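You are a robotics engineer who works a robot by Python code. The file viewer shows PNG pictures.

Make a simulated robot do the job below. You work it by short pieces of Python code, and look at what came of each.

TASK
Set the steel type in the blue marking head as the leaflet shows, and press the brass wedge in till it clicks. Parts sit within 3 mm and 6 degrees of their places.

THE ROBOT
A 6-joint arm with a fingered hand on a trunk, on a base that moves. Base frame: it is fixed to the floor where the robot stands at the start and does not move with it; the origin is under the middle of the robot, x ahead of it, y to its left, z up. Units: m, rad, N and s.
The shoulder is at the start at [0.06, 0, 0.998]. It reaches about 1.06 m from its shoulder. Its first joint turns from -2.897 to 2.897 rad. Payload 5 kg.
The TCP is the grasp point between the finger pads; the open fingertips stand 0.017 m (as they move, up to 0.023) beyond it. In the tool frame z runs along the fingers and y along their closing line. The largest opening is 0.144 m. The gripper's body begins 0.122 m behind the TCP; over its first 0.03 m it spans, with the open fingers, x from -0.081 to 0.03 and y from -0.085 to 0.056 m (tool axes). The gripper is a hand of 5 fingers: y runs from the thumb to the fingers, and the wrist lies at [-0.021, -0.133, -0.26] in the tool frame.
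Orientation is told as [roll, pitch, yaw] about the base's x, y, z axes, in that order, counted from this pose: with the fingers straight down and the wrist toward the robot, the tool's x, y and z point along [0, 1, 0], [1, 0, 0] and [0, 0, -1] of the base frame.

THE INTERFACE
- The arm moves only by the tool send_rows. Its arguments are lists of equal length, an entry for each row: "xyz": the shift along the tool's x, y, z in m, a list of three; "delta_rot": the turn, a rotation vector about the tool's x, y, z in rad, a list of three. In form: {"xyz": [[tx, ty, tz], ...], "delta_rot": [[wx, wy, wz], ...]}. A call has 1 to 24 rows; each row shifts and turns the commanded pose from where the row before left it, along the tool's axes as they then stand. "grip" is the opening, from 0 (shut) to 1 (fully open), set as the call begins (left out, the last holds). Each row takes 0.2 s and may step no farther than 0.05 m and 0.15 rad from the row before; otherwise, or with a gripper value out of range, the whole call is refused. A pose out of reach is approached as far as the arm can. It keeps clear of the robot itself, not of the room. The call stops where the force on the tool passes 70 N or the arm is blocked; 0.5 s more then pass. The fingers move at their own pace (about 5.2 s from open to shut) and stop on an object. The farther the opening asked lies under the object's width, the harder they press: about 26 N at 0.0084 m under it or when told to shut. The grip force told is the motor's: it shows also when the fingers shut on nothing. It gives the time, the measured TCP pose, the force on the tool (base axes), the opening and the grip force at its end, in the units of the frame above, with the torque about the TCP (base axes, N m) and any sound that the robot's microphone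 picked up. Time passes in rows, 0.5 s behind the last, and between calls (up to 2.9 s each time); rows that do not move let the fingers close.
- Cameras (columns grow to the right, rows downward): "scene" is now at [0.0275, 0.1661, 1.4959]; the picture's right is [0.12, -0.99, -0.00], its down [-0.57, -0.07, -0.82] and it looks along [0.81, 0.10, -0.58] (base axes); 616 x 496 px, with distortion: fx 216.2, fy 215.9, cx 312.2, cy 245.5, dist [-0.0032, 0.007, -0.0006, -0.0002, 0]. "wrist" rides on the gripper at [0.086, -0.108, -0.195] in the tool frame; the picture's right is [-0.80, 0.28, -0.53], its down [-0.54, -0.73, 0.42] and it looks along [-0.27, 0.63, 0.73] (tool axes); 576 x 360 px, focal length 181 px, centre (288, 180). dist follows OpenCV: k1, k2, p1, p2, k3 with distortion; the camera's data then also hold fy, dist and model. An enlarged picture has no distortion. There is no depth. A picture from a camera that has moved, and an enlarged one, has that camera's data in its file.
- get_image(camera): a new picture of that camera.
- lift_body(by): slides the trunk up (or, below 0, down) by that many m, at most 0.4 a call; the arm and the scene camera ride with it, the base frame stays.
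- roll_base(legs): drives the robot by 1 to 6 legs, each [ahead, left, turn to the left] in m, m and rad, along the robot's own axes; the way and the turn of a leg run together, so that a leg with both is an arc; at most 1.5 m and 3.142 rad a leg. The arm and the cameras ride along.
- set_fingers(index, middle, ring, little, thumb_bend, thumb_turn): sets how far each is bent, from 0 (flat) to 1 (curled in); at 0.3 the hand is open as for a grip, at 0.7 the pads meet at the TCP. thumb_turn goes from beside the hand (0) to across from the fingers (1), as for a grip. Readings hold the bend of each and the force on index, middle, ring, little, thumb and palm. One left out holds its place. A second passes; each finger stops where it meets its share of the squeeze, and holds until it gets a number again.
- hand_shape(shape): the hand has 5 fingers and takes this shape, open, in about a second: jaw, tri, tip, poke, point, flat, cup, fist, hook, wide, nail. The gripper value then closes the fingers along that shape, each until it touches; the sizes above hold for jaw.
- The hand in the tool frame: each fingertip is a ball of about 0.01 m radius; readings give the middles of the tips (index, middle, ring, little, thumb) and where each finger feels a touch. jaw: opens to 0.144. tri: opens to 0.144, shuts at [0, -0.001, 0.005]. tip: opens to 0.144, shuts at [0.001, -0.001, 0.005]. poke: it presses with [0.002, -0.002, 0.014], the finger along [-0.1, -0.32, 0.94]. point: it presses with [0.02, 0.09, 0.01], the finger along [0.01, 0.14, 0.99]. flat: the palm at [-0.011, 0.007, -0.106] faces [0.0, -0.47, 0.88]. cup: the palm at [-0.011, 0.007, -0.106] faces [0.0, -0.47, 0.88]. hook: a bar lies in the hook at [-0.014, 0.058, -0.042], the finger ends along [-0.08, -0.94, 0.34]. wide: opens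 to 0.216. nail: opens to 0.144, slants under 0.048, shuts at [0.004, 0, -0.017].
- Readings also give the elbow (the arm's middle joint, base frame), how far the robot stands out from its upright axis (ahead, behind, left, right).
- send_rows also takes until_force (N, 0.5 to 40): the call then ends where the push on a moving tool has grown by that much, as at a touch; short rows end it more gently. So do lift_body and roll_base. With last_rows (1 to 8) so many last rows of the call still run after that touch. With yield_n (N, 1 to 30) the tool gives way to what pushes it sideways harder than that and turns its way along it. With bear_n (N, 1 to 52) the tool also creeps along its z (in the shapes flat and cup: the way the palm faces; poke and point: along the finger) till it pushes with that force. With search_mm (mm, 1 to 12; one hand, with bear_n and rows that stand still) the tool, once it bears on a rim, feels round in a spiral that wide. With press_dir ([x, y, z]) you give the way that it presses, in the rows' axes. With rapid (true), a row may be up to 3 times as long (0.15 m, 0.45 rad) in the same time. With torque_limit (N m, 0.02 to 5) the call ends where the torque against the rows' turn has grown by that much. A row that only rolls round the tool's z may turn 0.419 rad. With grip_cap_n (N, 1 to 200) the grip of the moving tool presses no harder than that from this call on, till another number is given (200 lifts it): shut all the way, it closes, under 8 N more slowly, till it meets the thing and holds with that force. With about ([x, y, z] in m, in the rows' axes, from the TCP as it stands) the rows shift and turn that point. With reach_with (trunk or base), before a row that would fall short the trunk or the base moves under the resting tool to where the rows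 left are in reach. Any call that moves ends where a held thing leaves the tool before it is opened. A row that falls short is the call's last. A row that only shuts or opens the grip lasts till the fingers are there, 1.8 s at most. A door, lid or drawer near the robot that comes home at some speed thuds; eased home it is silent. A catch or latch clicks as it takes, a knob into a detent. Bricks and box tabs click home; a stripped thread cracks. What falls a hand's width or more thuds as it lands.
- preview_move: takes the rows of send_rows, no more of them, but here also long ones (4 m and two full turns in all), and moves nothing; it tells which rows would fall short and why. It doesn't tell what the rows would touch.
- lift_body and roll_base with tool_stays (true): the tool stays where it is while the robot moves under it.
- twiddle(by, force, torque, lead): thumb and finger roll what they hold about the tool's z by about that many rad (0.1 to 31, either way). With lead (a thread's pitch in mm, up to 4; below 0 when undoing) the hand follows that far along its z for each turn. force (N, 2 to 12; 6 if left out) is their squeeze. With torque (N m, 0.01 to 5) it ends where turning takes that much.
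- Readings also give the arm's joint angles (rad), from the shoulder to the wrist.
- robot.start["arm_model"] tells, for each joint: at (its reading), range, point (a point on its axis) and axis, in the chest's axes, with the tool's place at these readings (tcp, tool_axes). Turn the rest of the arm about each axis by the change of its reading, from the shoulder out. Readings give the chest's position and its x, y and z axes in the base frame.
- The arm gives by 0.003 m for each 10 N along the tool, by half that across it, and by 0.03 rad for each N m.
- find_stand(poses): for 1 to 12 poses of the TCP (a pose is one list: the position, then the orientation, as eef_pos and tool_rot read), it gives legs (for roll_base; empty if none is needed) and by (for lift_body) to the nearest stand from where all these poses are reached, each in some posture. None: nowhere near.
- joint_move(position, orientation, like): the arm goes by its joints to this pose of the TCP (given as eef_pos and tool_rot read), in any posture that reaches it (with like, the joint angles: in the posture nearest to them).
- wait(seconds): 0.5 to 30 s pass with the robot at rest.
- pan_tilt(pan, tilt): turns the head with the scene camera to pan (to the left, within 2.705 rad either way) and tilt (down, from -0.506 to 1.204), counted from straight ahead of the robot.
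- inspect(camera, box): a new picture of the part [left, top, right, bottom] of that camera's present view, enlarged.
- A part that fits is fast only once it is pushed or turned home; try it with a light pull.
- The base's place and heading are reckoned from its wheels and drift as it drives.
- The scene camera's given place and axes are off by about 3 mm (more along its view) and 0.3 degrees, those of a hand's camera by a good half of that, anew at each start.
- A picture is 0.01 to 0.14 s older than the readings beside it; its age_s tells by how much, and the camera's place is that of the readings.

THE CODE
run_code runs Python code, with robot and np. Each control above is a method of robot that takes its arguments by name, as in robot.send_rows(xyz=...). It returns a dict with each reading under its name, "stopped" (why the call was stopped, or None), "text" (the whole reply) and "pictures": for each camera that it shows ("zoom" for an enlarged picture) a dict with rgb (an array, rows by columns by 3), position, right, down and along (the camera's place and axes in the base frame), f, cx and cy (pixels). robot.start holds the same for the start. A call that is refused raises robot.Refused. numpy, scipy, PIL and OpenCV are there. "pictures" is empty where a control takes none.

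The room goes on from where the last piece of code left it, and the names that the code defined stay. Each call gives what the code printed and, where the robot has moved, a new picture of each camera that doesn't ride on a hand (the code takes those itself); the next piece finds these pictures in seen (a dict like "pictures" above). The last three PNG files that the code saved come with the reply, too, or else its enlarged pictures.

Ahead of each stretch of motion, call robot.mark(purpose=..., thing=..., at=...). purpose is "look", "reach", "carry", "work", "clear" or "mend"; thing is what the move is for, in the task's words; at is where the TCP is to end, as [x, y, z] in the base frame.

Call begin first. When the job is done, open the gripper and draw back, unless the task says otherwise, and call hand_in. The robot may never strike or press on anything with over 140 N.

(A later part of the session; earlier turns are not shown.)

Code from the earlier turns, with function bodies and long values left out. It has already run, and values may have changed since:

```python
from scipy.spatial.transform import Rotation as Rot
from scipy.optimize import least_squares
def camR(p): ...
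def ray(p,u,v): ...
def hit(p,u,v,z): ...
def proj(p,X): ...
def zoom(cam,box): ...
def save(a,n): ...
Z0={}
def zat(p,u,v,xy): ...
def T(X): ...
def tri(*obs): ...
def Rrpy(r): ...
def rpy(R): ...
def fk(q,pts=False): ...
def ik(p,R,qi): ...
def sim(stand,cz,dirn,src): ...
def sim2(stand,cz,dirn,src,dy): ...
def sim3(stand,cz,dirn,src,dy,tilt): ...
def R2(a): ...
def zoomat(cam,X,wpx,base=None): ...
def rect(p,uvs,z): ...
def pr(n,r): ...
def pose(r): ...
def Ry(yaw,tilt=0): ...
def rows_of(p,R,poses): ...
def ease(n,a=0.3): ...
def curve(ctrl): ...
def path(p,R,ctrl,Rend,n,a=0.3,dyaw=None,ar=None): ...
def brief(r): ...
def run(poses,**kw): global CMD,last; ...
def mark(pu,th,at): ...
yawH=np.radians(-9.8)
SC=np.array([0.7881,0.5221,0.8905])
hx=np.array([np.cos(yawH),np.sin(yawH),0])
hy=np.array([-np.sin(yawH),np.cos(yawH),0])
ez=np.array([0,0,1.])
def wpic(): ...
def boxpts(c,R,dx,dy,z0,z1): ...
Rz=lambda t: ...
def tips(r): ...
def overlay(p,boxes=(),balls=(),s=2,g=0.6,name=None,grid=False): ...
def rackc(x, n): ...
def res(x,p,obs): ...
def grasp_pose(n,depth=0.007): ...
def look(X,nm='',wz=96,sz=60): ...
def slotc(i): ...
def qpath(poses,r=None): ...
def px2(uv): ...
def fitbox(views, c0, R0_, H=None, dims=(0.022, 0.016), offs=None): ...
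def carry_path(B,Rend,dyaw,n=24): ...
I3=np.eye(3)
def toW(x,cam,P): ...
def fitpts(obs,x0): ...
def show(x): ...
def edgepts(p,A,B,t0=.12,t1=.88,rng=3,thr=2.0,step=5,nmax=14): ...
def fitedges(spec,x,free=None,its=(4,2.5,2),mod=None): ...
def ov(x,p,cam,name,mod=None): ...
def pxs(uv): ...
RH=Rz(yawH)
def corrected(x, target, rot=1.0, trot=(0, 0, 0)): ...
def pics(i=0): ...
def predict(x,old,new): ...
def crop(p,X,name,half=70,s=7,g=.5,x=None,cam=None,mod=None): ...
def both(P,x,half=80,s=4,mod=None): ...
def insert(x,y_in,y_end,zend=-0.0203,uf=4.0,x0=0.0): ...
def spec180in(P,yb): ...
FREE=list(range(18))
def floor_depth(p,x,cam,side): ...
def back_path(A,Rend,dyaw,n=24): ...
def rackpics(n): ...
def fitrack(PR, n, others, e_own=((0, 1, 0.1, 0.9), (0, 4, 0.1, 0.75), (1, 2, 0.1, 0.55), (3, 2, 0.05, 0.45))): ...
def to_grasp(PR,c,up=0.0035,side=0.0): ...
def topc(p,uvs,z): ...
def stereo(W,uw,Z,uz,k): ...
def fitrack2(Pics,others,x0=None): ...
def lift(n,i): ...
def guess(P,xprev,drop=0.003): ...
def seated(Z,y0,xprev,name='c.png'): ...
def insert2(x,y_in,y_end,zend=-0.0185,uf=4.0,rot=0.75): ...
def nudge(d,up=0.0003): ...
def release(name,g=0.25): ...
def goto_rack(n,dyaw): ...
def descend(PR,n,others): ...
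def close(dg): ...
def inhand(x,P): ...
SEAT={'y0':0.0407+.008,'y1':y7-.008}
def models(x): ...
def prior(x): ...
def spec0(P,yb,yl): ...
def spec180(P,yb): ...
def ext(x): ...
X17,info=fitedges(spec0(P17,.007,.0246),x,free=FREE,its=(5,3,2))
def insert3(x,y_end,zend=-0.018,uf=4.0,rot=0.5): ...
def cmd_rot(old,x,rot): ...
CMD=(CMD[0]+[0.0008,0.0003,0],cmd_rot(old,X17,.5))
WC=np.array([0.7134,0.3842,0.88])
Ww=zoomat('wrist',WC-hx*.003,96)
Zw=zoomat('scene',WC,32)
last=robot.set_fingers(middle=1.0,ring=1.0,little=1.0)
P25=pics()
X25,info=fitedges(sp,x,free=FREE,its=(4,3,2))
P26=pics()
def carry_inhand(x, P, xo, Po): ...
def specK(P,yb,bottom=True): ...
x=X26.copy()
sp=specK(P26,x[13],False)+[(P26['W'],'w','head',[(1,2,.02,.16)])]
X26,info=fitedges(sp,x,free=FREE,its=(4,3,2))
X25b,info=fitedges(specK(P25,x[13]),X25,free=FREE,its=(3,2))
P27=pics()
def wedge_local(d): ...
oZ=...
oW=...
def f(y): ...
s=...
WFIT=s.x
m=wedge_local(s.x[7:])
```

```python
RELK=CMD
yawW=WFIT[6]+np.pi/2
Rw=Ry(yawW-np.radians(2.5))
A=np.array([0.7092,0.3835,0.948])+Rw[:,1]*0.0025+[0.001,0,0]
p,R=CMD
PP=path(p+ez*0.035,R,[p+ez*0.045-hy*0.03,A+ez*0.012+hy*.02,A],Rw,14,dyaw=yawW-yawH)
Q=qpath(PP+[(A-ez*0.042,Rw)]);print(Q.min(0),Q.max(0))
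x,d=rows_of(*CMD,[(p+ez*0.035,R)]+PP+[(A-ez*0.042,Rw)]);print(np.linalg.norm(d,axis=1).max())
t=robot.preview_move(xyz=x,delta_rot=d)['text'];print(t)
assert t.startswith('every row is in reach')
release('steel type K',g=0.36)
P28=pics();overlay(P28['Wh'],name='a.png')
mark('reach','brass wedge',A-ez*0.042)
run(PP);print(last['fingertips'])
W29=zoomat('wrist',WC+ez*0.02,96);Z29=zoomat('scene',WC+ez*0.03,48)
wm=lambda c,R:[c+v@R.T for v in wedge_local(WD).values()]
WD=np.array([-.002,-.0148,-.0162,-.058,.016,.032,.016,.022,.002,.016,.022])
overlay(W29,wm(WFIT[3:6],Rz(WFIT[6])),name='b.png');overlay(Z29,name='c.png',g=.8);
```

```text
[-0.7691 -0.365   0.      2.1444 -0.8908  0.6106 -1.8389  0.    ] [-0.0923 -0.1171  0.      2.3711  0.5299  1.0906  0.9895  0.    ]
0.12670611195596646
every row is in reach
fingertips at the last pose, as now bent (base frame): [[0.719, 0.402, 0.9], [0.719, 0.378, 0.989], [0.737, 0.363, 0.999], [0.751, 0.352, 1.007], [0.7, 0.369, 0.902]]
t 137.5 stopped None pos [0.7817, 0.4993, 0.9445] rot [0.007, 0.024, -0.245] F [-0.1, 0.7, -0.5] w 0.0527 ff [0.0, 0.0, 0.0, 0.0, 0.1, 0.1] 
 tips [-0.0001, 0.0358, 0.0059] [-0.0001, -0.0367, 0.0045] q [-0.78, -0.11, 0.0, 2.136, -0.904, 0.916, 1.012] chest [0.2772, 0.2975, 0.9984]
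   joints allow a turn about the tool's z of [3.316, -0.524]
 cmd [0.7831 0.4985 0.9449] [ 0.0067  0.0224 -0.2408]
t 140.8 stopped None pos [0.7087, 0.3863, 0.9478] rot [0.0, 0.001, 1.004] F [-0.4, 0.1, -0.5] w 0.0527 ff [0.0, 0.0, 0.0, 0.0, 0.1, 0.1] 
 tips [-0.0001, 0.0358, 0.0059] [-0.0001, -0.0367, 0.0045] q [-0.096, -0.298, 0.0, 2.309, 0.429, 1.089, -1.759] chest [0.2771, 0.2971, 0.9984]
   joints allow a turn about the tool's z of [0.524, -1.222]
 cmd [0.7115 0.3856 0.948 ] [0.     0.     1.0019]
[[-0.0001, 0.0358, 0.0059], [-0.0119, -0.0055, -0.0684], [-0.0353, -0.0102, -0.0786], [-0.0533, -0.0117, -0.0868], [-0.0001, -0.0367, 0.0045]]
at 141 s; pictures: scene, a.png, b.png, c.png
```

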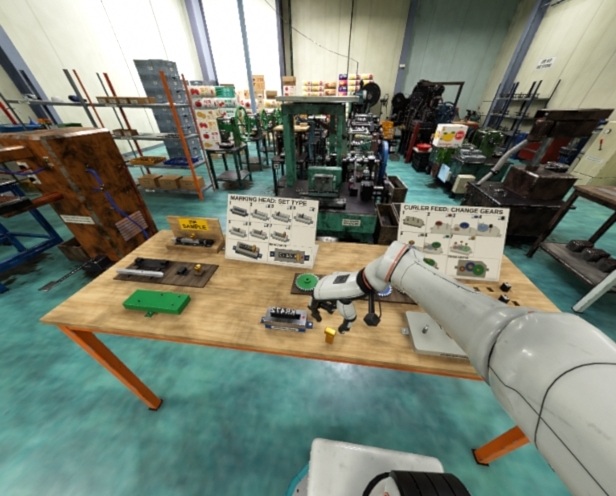

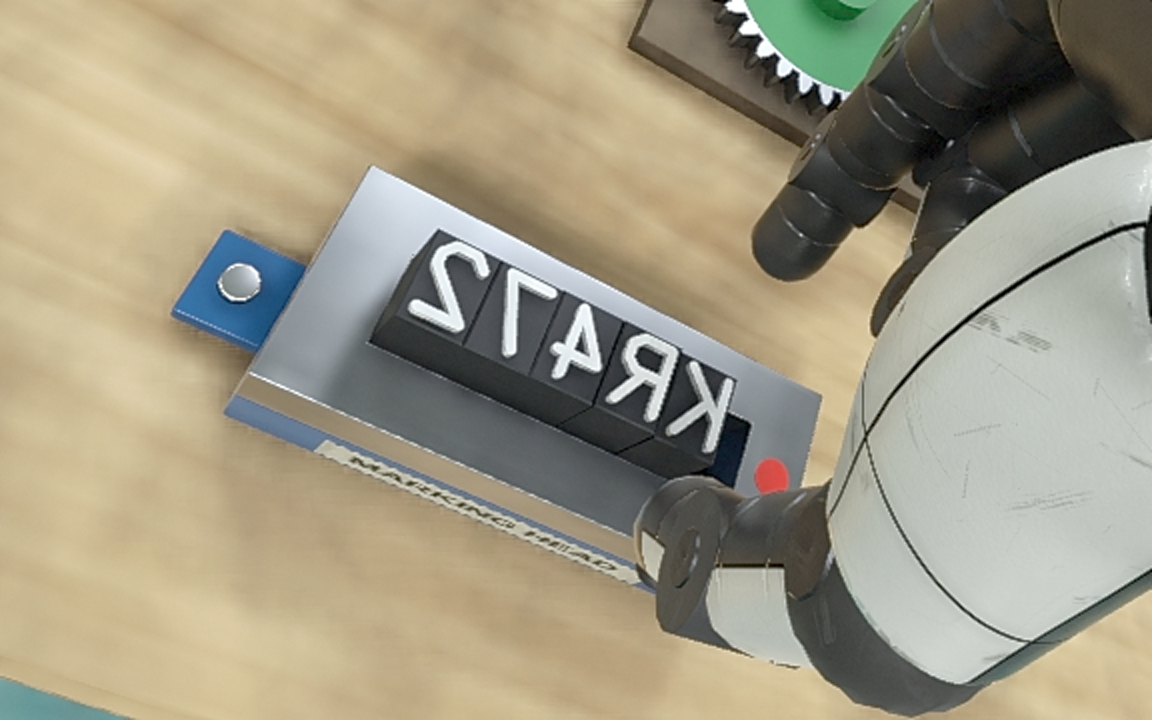

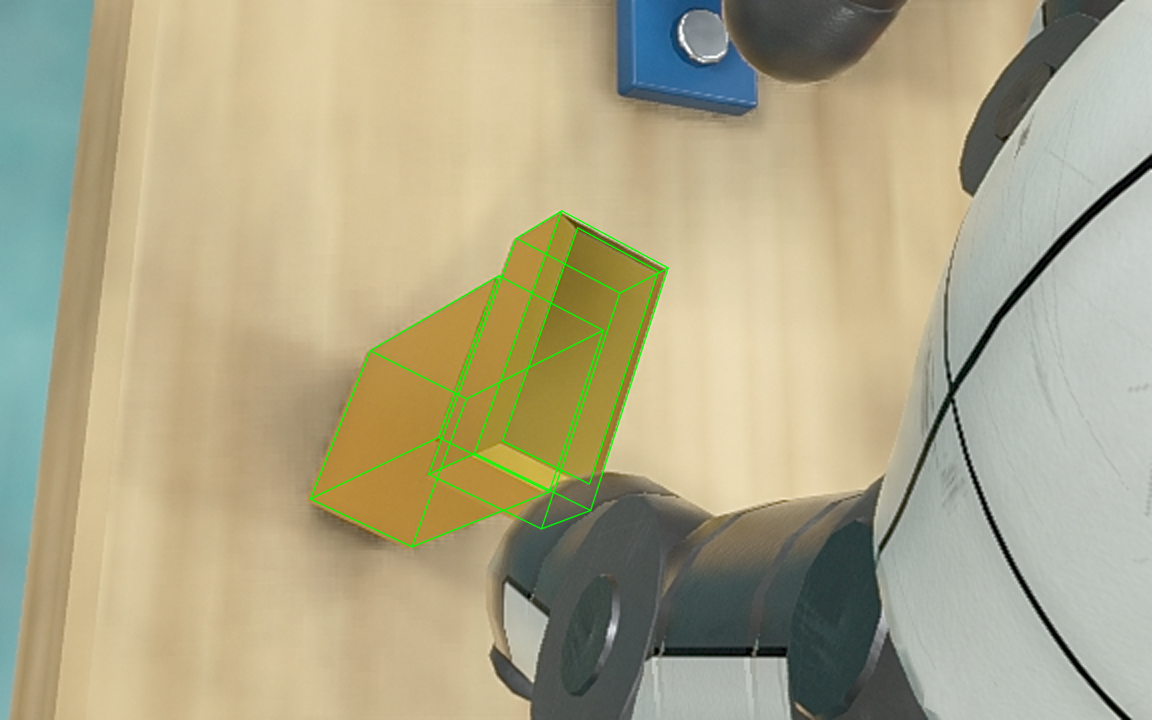

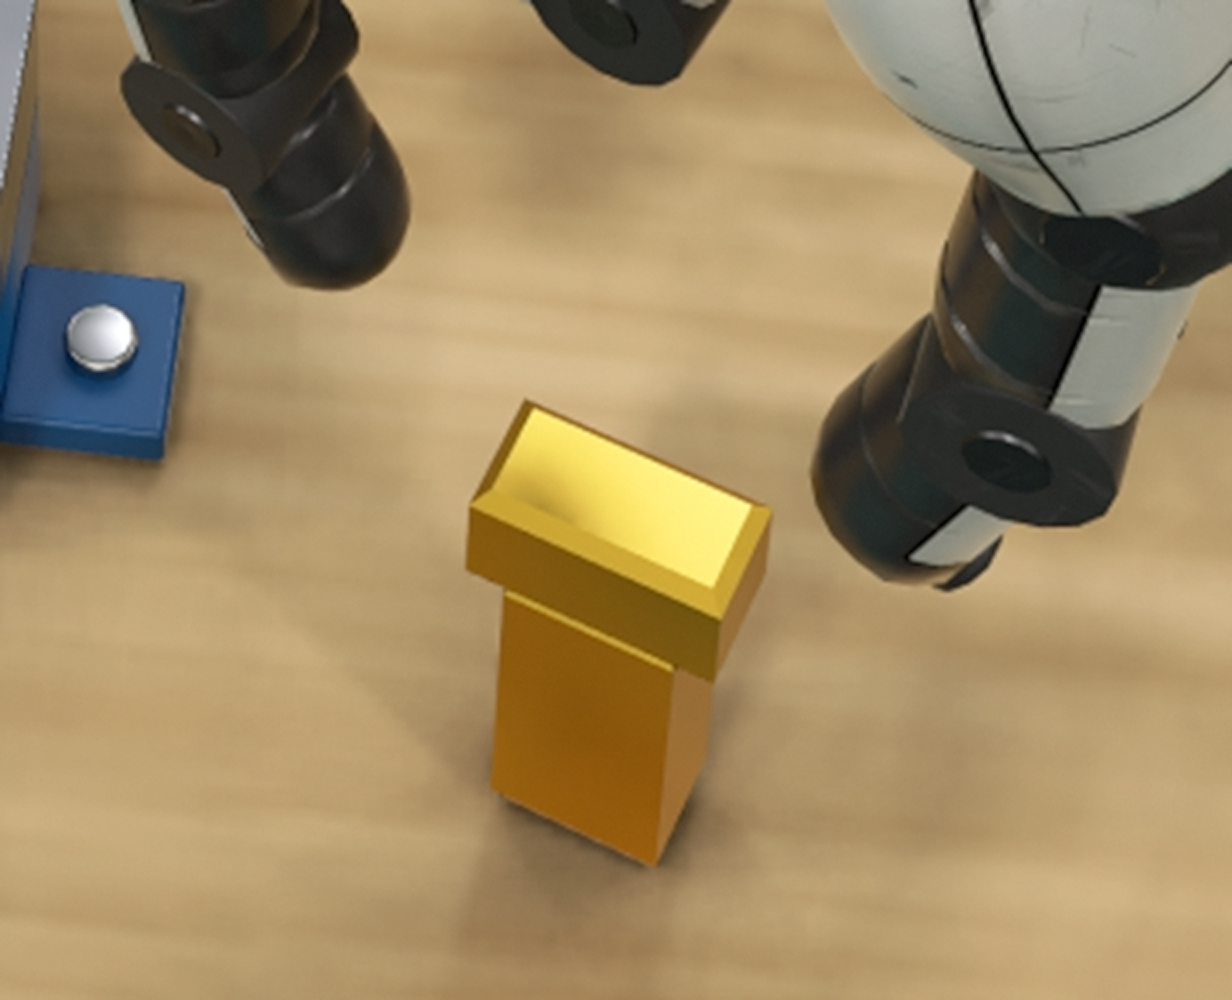

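```python
ZH=zoomat('scene',SC,56);xs=seated(ZH,-.024,X17);yK=xs[13];SEAT['y1']=yK-.008
dg=to_grasp({'W':W29},WFIT[3:6]+[0,0,-.0003],up=0.0023);print(dg)
assert np.linalg.norm(dg[:2])<0.005 and -0.045<dg[2]<-0.035
g=CMD[0]+dg
run(path(*CMD,[g+ez*0.02,g],CMD[1],7),grip=0.30);print(last['fingertips'])
W30=zoomat('wrist',WC+ez*0.02,96);Z30=zoomat('scene',WC+ez*0.02,44)
overlay(W30,wm(WFIT[3:6],Rz(WFIT[6])),tips(last),name='a.png');overlay(Z30,name='b.png',g=.8);
print(to_grasp({'W':W30},WFIT[3:6],up=0.0023))
```

```text
seated [  0.   -23.68 -18.19] [((1, 5), 11, -0.05, 0.17), ((5, 6), 3, 0.01, 0.13), ((2, 6), 1, -0.01, 0.0), ((2, 3), 8, -0.01, 0.07)]
[ 0.     -0.0022 -0.0416]
t 142.5 stopped None pos [0.7108, 0.3843, 0.9067] rot [0.002, 0.002, 1.002] F [0.2, -0.1, 0.3] w 0.0414 ff [0.1, 0.1, 0.0, 0.0, 0.1, 0.0] 
 tips [0.0001, 0.0313, 0.0061] [-0.0008, -0.0328, 0.004] q [-0.089, -0.241, 0.0, 2.37, 0.522, 0.993, -1.838] chest [0.2771, 0.2971, 0.9984]
   joints allow a turn about the tool's z of [0.524, -1.222]
 cmd [0.7115 0.3834 0.9064] [0.     0.     1.0019]
[[0.0001, 0.0313, 0.0061], [-0.0124, -0.0042, -0.0667], [-0.0348, -0.0102, -0.0783], [-0.0516, -0.0124, -0.0873], [-0.0008, -0.0328, 0.004]]
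[-0.0001 -0.0005  0.0017]
at 143 s; pictures: scene, c.png, a.png, b.png
```

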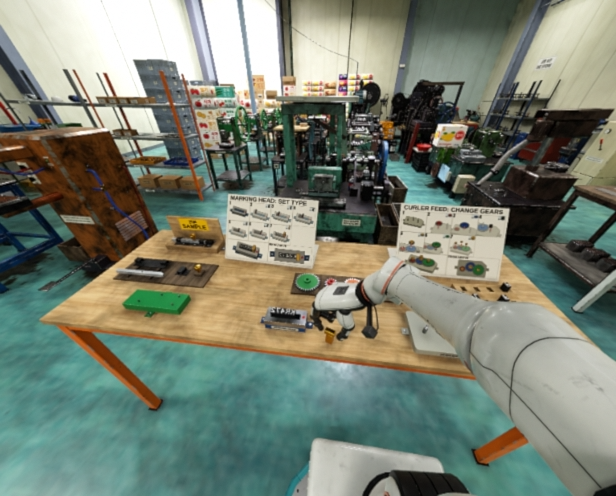

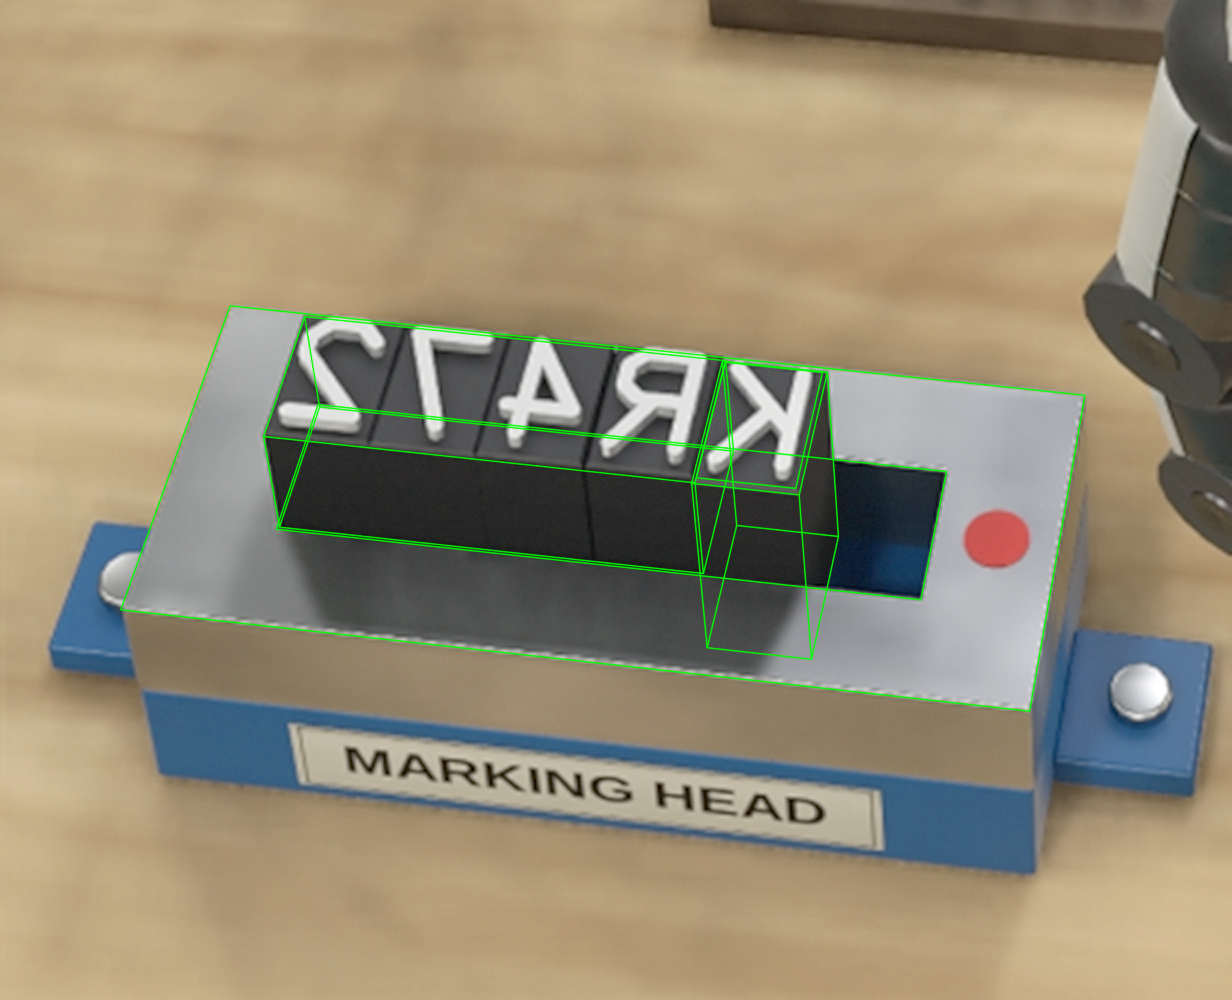

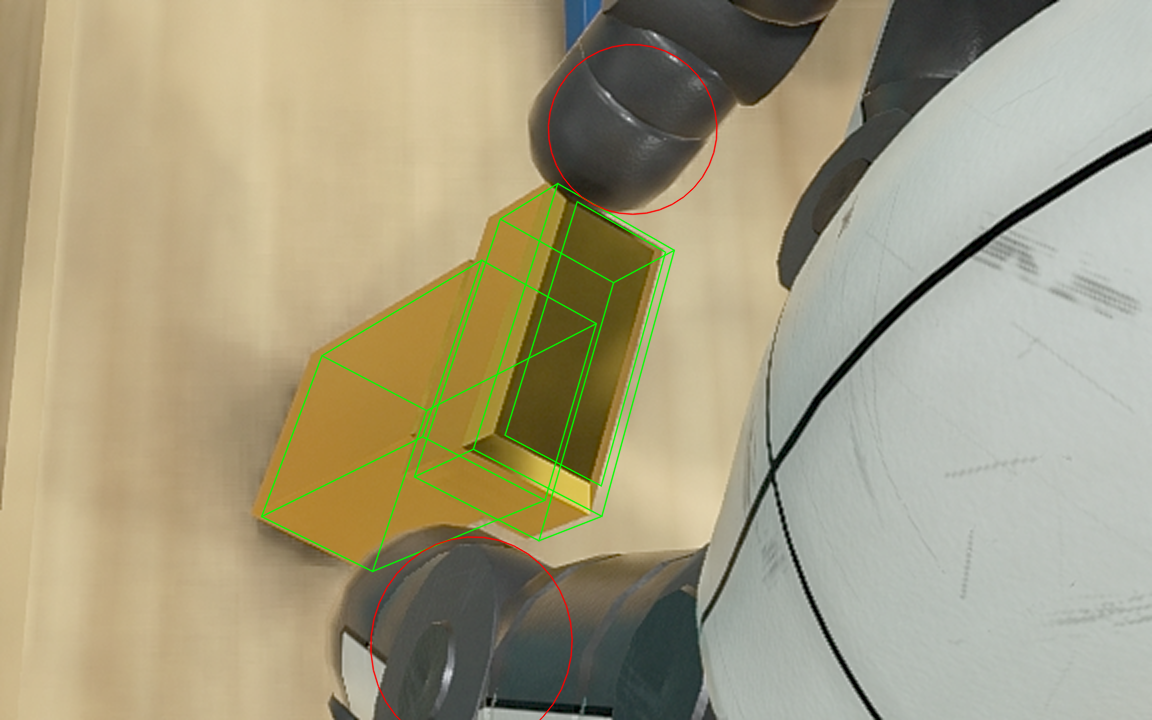

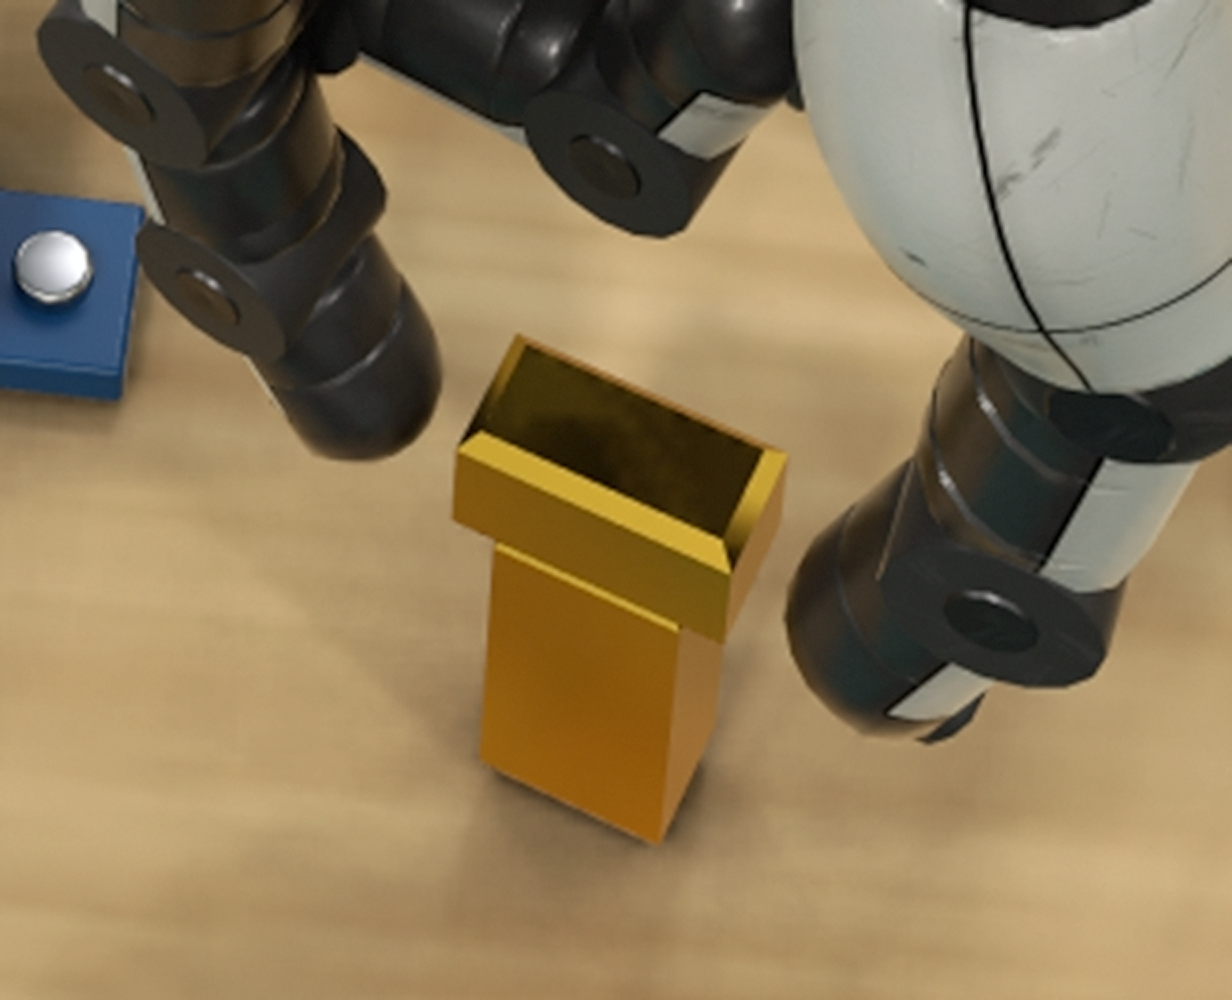

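```python
p,R=CMD
run([(p,R)]*3,grip=0.0,grip_cap_n=20);print(last['finger_force'],last['bend'])
W31=zoomat('wrist',WC+ez*0.015,96);Z31=zoomat('scene',WC+ez*0.02,44)
overlay(W31,[],[],name='a.png');overlay(Z31,name='b.png',g=.8);
```

```text
t 144.3 stopped None pos [0.7109, 0.3842, 0.9066] rot [0.002, 0.002, 1.002] F [0.3, 0.3, 0.2] w 0.0258 ff [19.1, 0.1, 0.0, 0.1, 19.2, 0.0] 
 tips [0.0026, 0.0215, 0.0058] [0.0001, -0.0256, 0.0042] q [-0.089, -0.241, 0.0, 2.37, 0.524, 0.993, -1.838] chest [0.2771, 0.2971, 0.9984]
   mean force [0.08, -0.22, 0.16]
   touch [[0.0013, 0.0148, 0.0057], None, None, None, [0.0016, -0.0172, 0.004]]
   joints allow a turn about the tool's z of [0.524, -1.222]
 cmd [0.7115 0.3834 0.9064] [0.     0.     1.0019]
19.8 [0.63, 0.99, 1.0, 1.0, 0.62, 1.0]
at 144 s; pictures: scene, a.png, b.png
```

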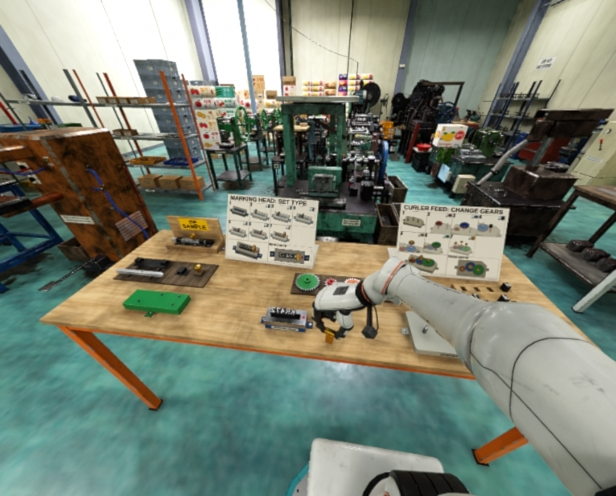

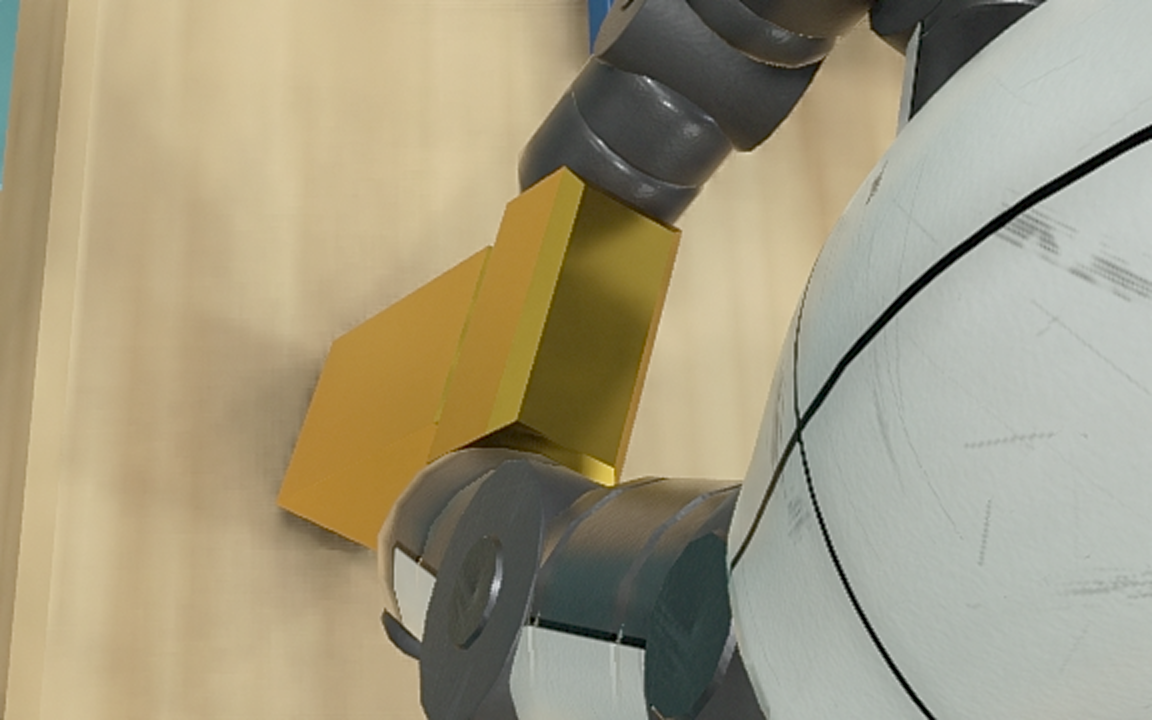

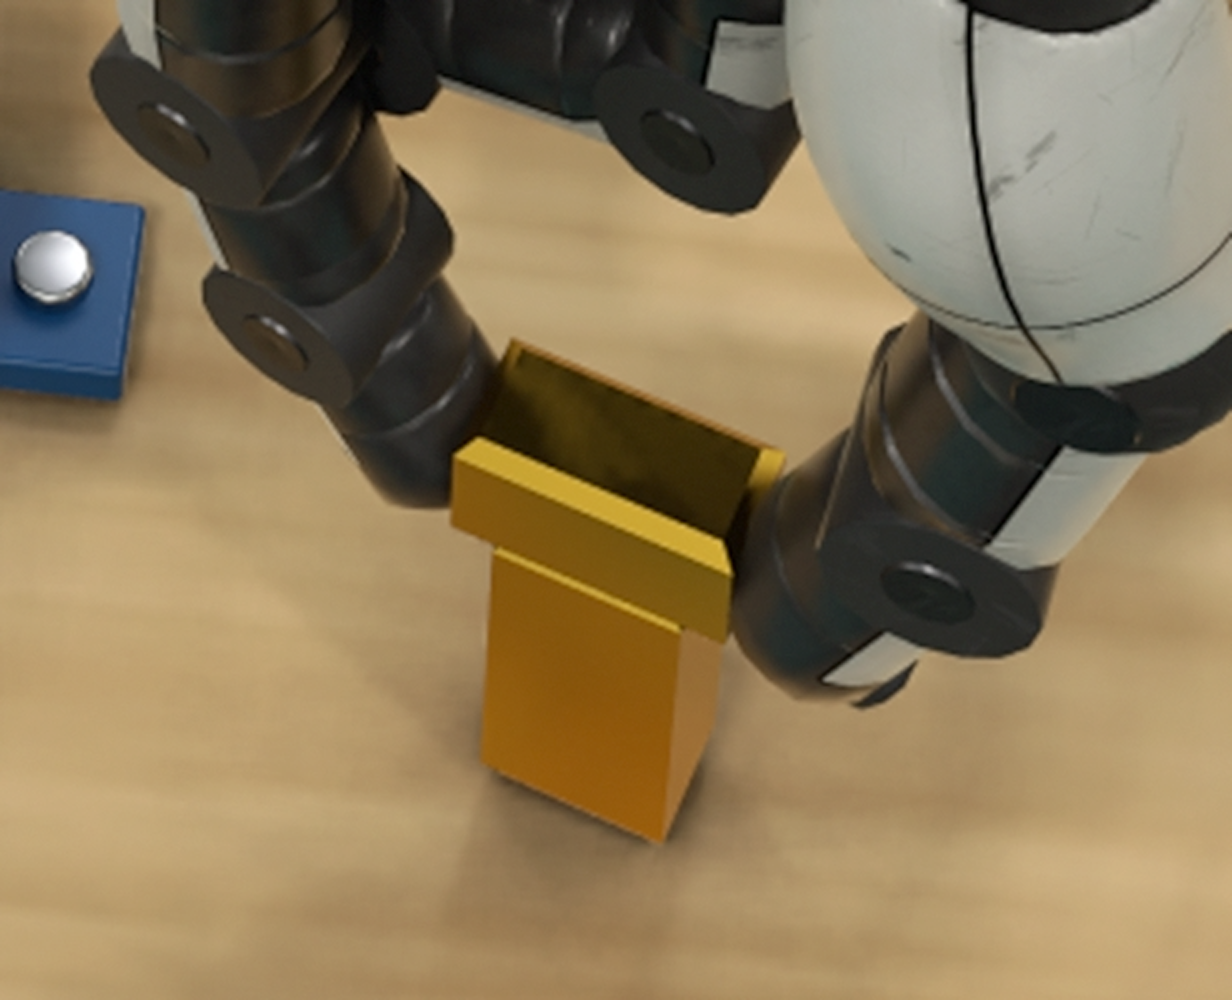

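```python
p,R=CMD
B=np.array([0.7874,0.5199,0.9565])+hx*0.0003+hy*(-0.0465+0.0008)
Rend=Rrpy([0.0,0.0,yawH-np.radians(3.3)])
mark('carry','brass wedge',B+hy*0.006-ez*0.028)
c=curve([p,p+ez*0.06,(p+B)/2*[1,1,0]+ez*0.975-hy*.012,B-hy*0.02+ez*0.008,B]);S=ease(16,.3);Sr=np.r_[0,0,ease(13,.25),1]
rv=Rot.from_matrix(R.T@Rend).as_rotvec()
PP=[(c(s),R@Rot.from_rotvec(rv*sr).as_matrix()) for s,sr in zip(S,Sr)]
print(np.array([RH.T@(q-[.7835,.522,0]) for q,_ in PP]))
x,d=rows_of(*CMD,PP);print(np.linalg.norm(x,axis=1).max(),np.linalg.norm(d,axis=1).max())
run(PP)
def picsW():
    w=wpic();P={}
    P['W']=zoomat('wrist',CMD[0]-ez*0.03,104,w);P['Wh']=zoomat('wrist',SC,208,w)
    sp=robot.get_image(camera='scene')['pictures']['scene']
    P['Z']=zoomat('scene',CMD[0]-ez*0.035,52,sp);P['Zh']=zoomat('scene',SC,64,sp);return P
P32=picsW()
def modW(x):
    m=models(x);del m['type'],m['ttop'];Rp=Rot.from_rotvec(x[15:18]).as_matrix();b=x[12:15]
    m['body']=boxpts(b,Rp,.022,.016,.0438,.002);m['cap']=boxpts(b,Rp,.032,.016,.058,.0452);m['top']=boxpts(b,Rp,.028,.012,.06,0)[:4];return m
x=guess(P32,X26,drop=.0215);show(x)
ov(x,P32['W'],'w','a.png',modW);ov(x,P32['Wh'],'w','b.png',modW);ov(x,P32['Z'],'s','c.png',modW)
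```

```text
[[-0.0473 -0.1488  0.9079]
 [-0.0473 -0.1488  0.9126]
 [-0.0471 -0.1485  0.9204]
 [-0.0466 -0.1478  0.9313]
 [-0.0453 -0.1458  0.9451]
 [-0.0424 -0.1415  0.9591]
 [-0.0366 -0.1328  0.9694]
 [-0.0285 -0.1205  0.9721]
 [-0.0204 -0.1079  0.9726]
 [-0.0126 -0.0953  0.9712]
 [-0.0051 -0.0826  0.9682]
 [ 0.0004 -0.0702  0.9647]
 [ 0.0031 -0.0602  0.9614]
 [ 0.0042 -0.0529  0.9588]
 [ 0.0045 -0.0486  0.9571]
 [ 0.0045 -0.0471  0.9565]]
0.01497038228986077 0.12595762517567471
t 147.7 stopped None pos [0.7806, 0.4758, 0.956] rot [-0.004, -0.002, -0.228] F [0.3, -0.8, -1.8] w 0.0258 ff [19.5, 0.0, 0.0, 0.1, 19.5, 0.0] 
 tips [0.0007, 0.0222, 0.0058] [0.0001, -0.0256, 0.0042] q [-0.747, -0.175, 0.0, 2.176, -0.909, 0.906, 0.962] chest [0.2773, 0.2976, 0.9984]
   touch [[0.0016, 0.015, 0.0062], None, None, None, [0.0004, -0.0172, 0.0042]]
   joints allow a turn about the tool's z of [3.316, -0.349]
 cmd [0.7799 0.4748 0.9565] [ 0.      0.     -0.2286]
headW [0.7835 0.5219 0.8881] [-0.1629  0.0537 -0.32  ] 
headS [0.7876 0.5224 0.8915] [-0.013   0.0165 -0.1574] 
part bottom mm [  1.38 -44.37  12.25] rot deg [0. 0. 0.] dims [ 55.95 135.84  22.85  98.14  40.  ]
at 148 s; pictures: scene, a.png, b.png, c.png
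```

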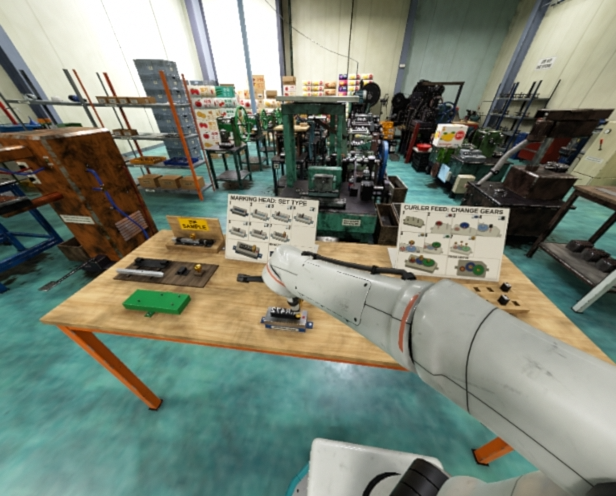

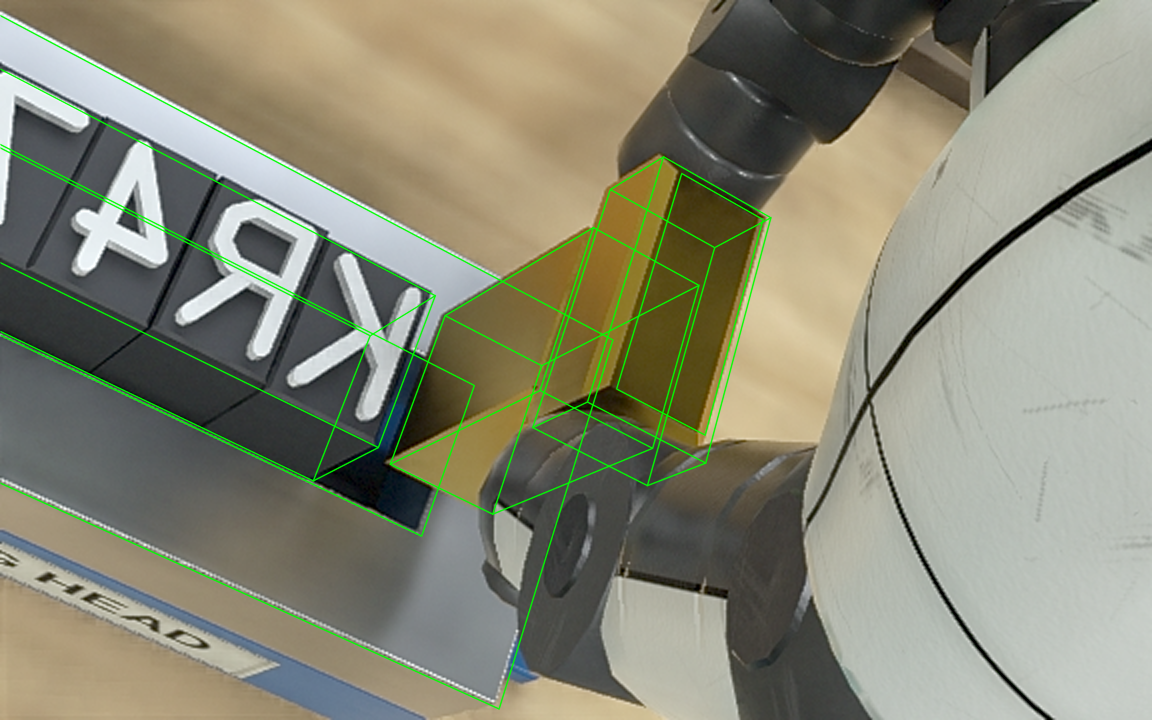

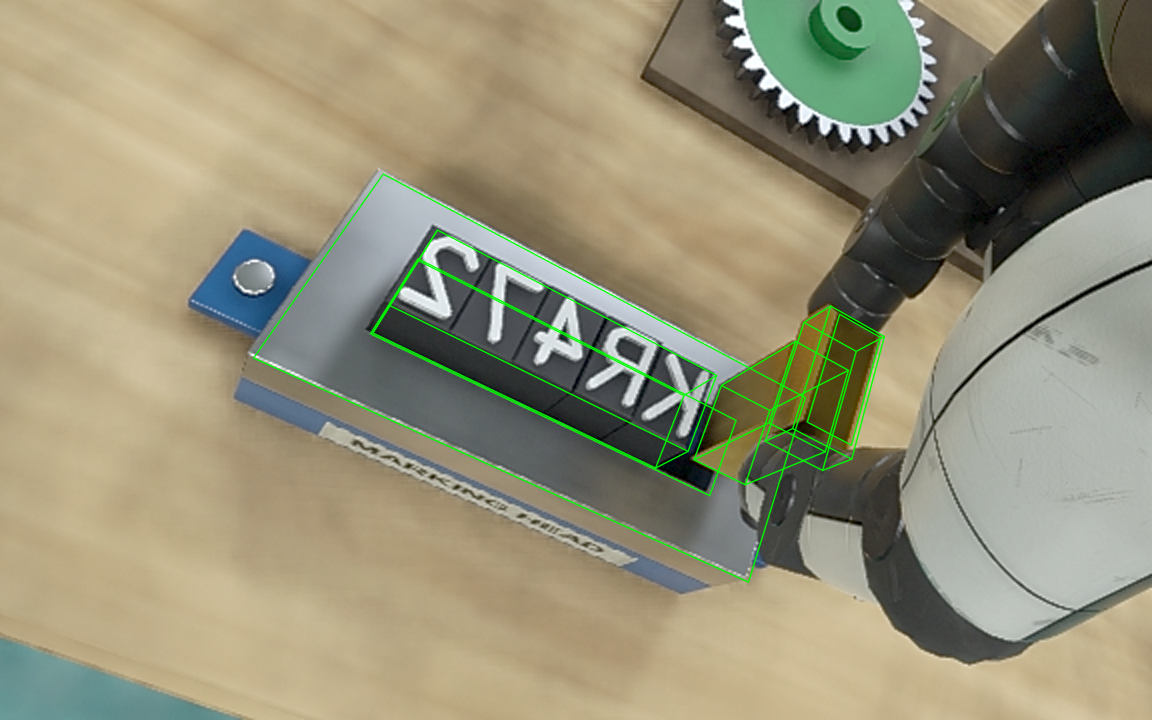

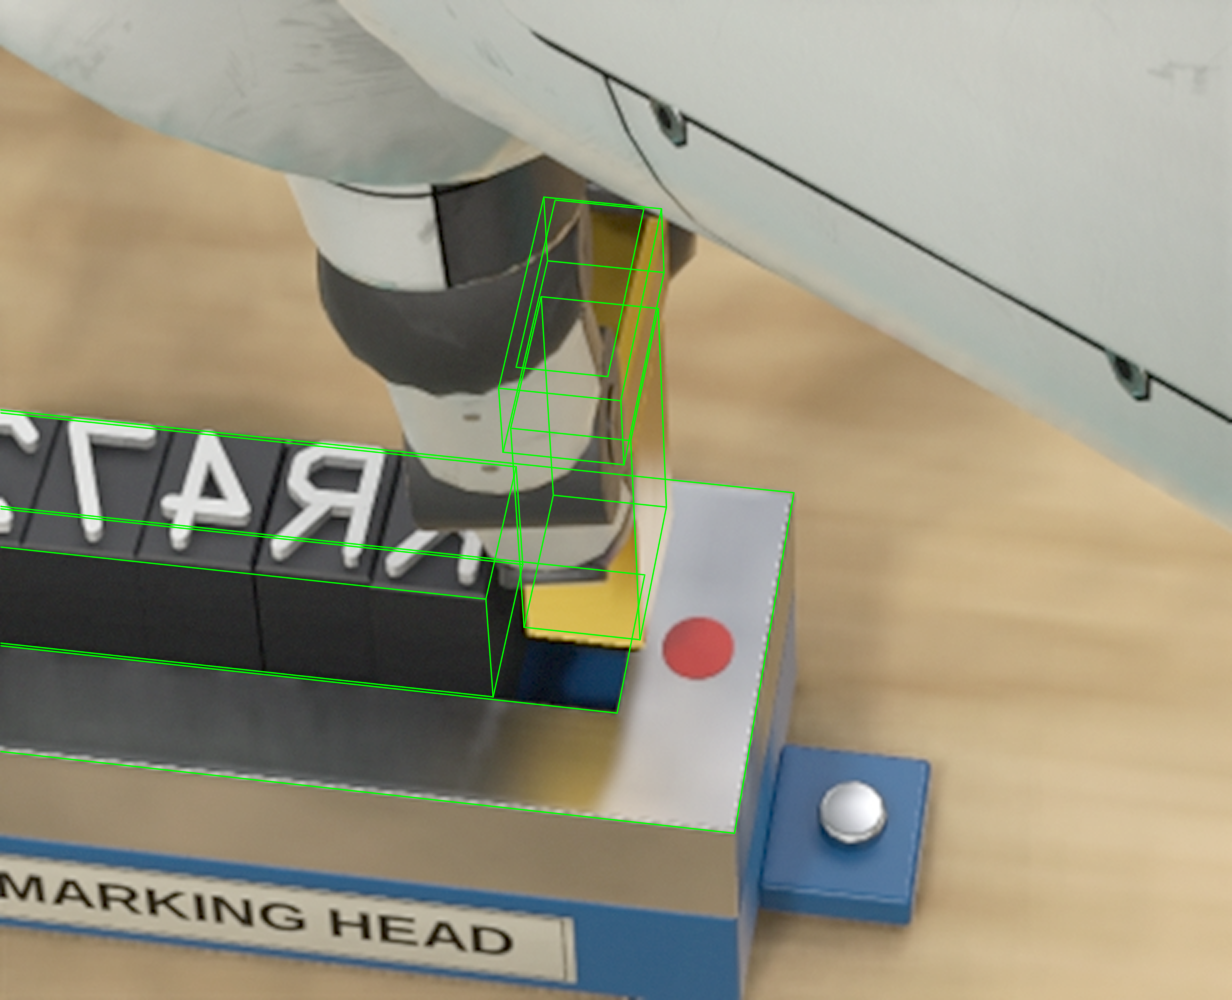

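```python
def specW(P,inside=False):
    return [(P['Wh'],'w','head',[(0,3),(3,2,.05,.95),(0,1,.03,.7),(2,6),(3,7)]),(P['W'],'w','head',[(3,2,.05,.95),(0,1,.03,.7),(2,1,.02,.15)]),
    (P['W'],'w','row',[(2,6,.15,.9)]),
    (P['Zh'],'s','head',[(3,2,.05,.2),(3,2,.85,.97),(2,1,.05,.8),(1,0,.03,.12),(3,0)]),(P['Zh'],'s','slot',[(2,3,.02,.15),(2,1,.05,.35)]),
    (P['W'],'w','body',[(0,4,.1,.5),(3,7,.3,.6)] if inside else [(0,4),(4,7),(3,7,.3,.9),(7,6,.05,.8)]),(P['W'],'w','cap',[(0,1),(1,2,.1,.85),(0,4),(4,7,.02,.14)]),(P['W'],'w','top',[(0,3)]),
    (P['Z'],'s','body',[(1,5,.1,.5)] if inside else [(1,5),(5,6),(6,7),(3,7,.8,.97)]),(P['Z'],'s','cap',[(1,5,.2,.9)])]
x[:3]+=hy*.0009+hx*.0003;x[12:15]-=[.0008,.0008,0]
X32,info=fitedges(specW(P32),x,free=FREE,its=(4,3,2),mod=modW);show(X32);print(info)
both(P32,X32,half=110,s=3,mod=modW);ov(X32,P32['W'],'w','c.png',modW)
```

```text
headW [0.7841 0.5234 0.8891] [-0.0051  0.4208 -0.1347] 
headS [0.7878 0.5224 0.8914] [ 0.007   0.0307 -0.1054] 
part bottom mm [  0.71 -45.18  11.25] rot deg [-0.19 -0.18 -1.01] dims [ 55.95 135.84  22.85  98.14  40.  ]
[('w', 'head', (0, 3), 14, 0.34, 0.6), ('w', 'head', (3, 2), 14, -0.45, 0.51), ('w', 'head', (0, 1), 14, -0.16, 0.11), ('w', 'head', (2, 6), 2, 0.14, 0.37), ('w', 'head', (3, 7), 2, -0.23, 0.42), ('w', 'head', (3, 2), 14, -0.09, 0.07), ('w', 'head', (0, 1), 14, 0.39, 0.13), ('w', 'head', (2, 1), 5, 1.36, 0.67), ('s', 'head', (3, 2), 12, 0.09, 0.22), ('s', 'head', (3, 2), 9, -0.0, 0.14), ('s', 'head', (2, 1), 14, -0.1, 0.09), ('s', 'head', (1, 0), 6, -0.3, 0.11), ('s', 'head', (3, 0), 14, -0.12, 0.42), ('s', 'slot', (2, 3), 7, 0.16, 0.09), ('s', 'slot', (2, 1), 3, 0.56, 0.0), ('w', 'body', (0, 4), 13, 0.03, 0.02), ('w', 'body', (4, 7), 12, 0.06, 0.1), ('w', 'body', (3, 7), 10, 0.11,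 0.05), ('w', 'body', (7, 6), 8, 0.18, 0.08), ('w', 'cap', (0, 1), 5, 0.08, 0.61), ('w', 'cap', (1, 2), 14, -0.1, 0.03), ('w', 'cap', (0, 4), 4, 0.22, 0.08), ('w', 'cap', (4, 7), 2, 0.33, 0.04), ('w', 'top', (0, 3), 14, -0.04, 0.06), ('s', 'body', (1, 5), 14, -0.02, 0.28), ('s', 'body', (5, 6), 8, -0.22, 0.05), ('s', 'body', (6, 7), 8, 0.1, 0.09), ('s', 'body', (3, 7), 3, 0.02, 0.15), ('s', 'cap', (1, 5), 3, 0.19, 0.24)]
at 148 s; pictures: a.png, b.png, c.png
```

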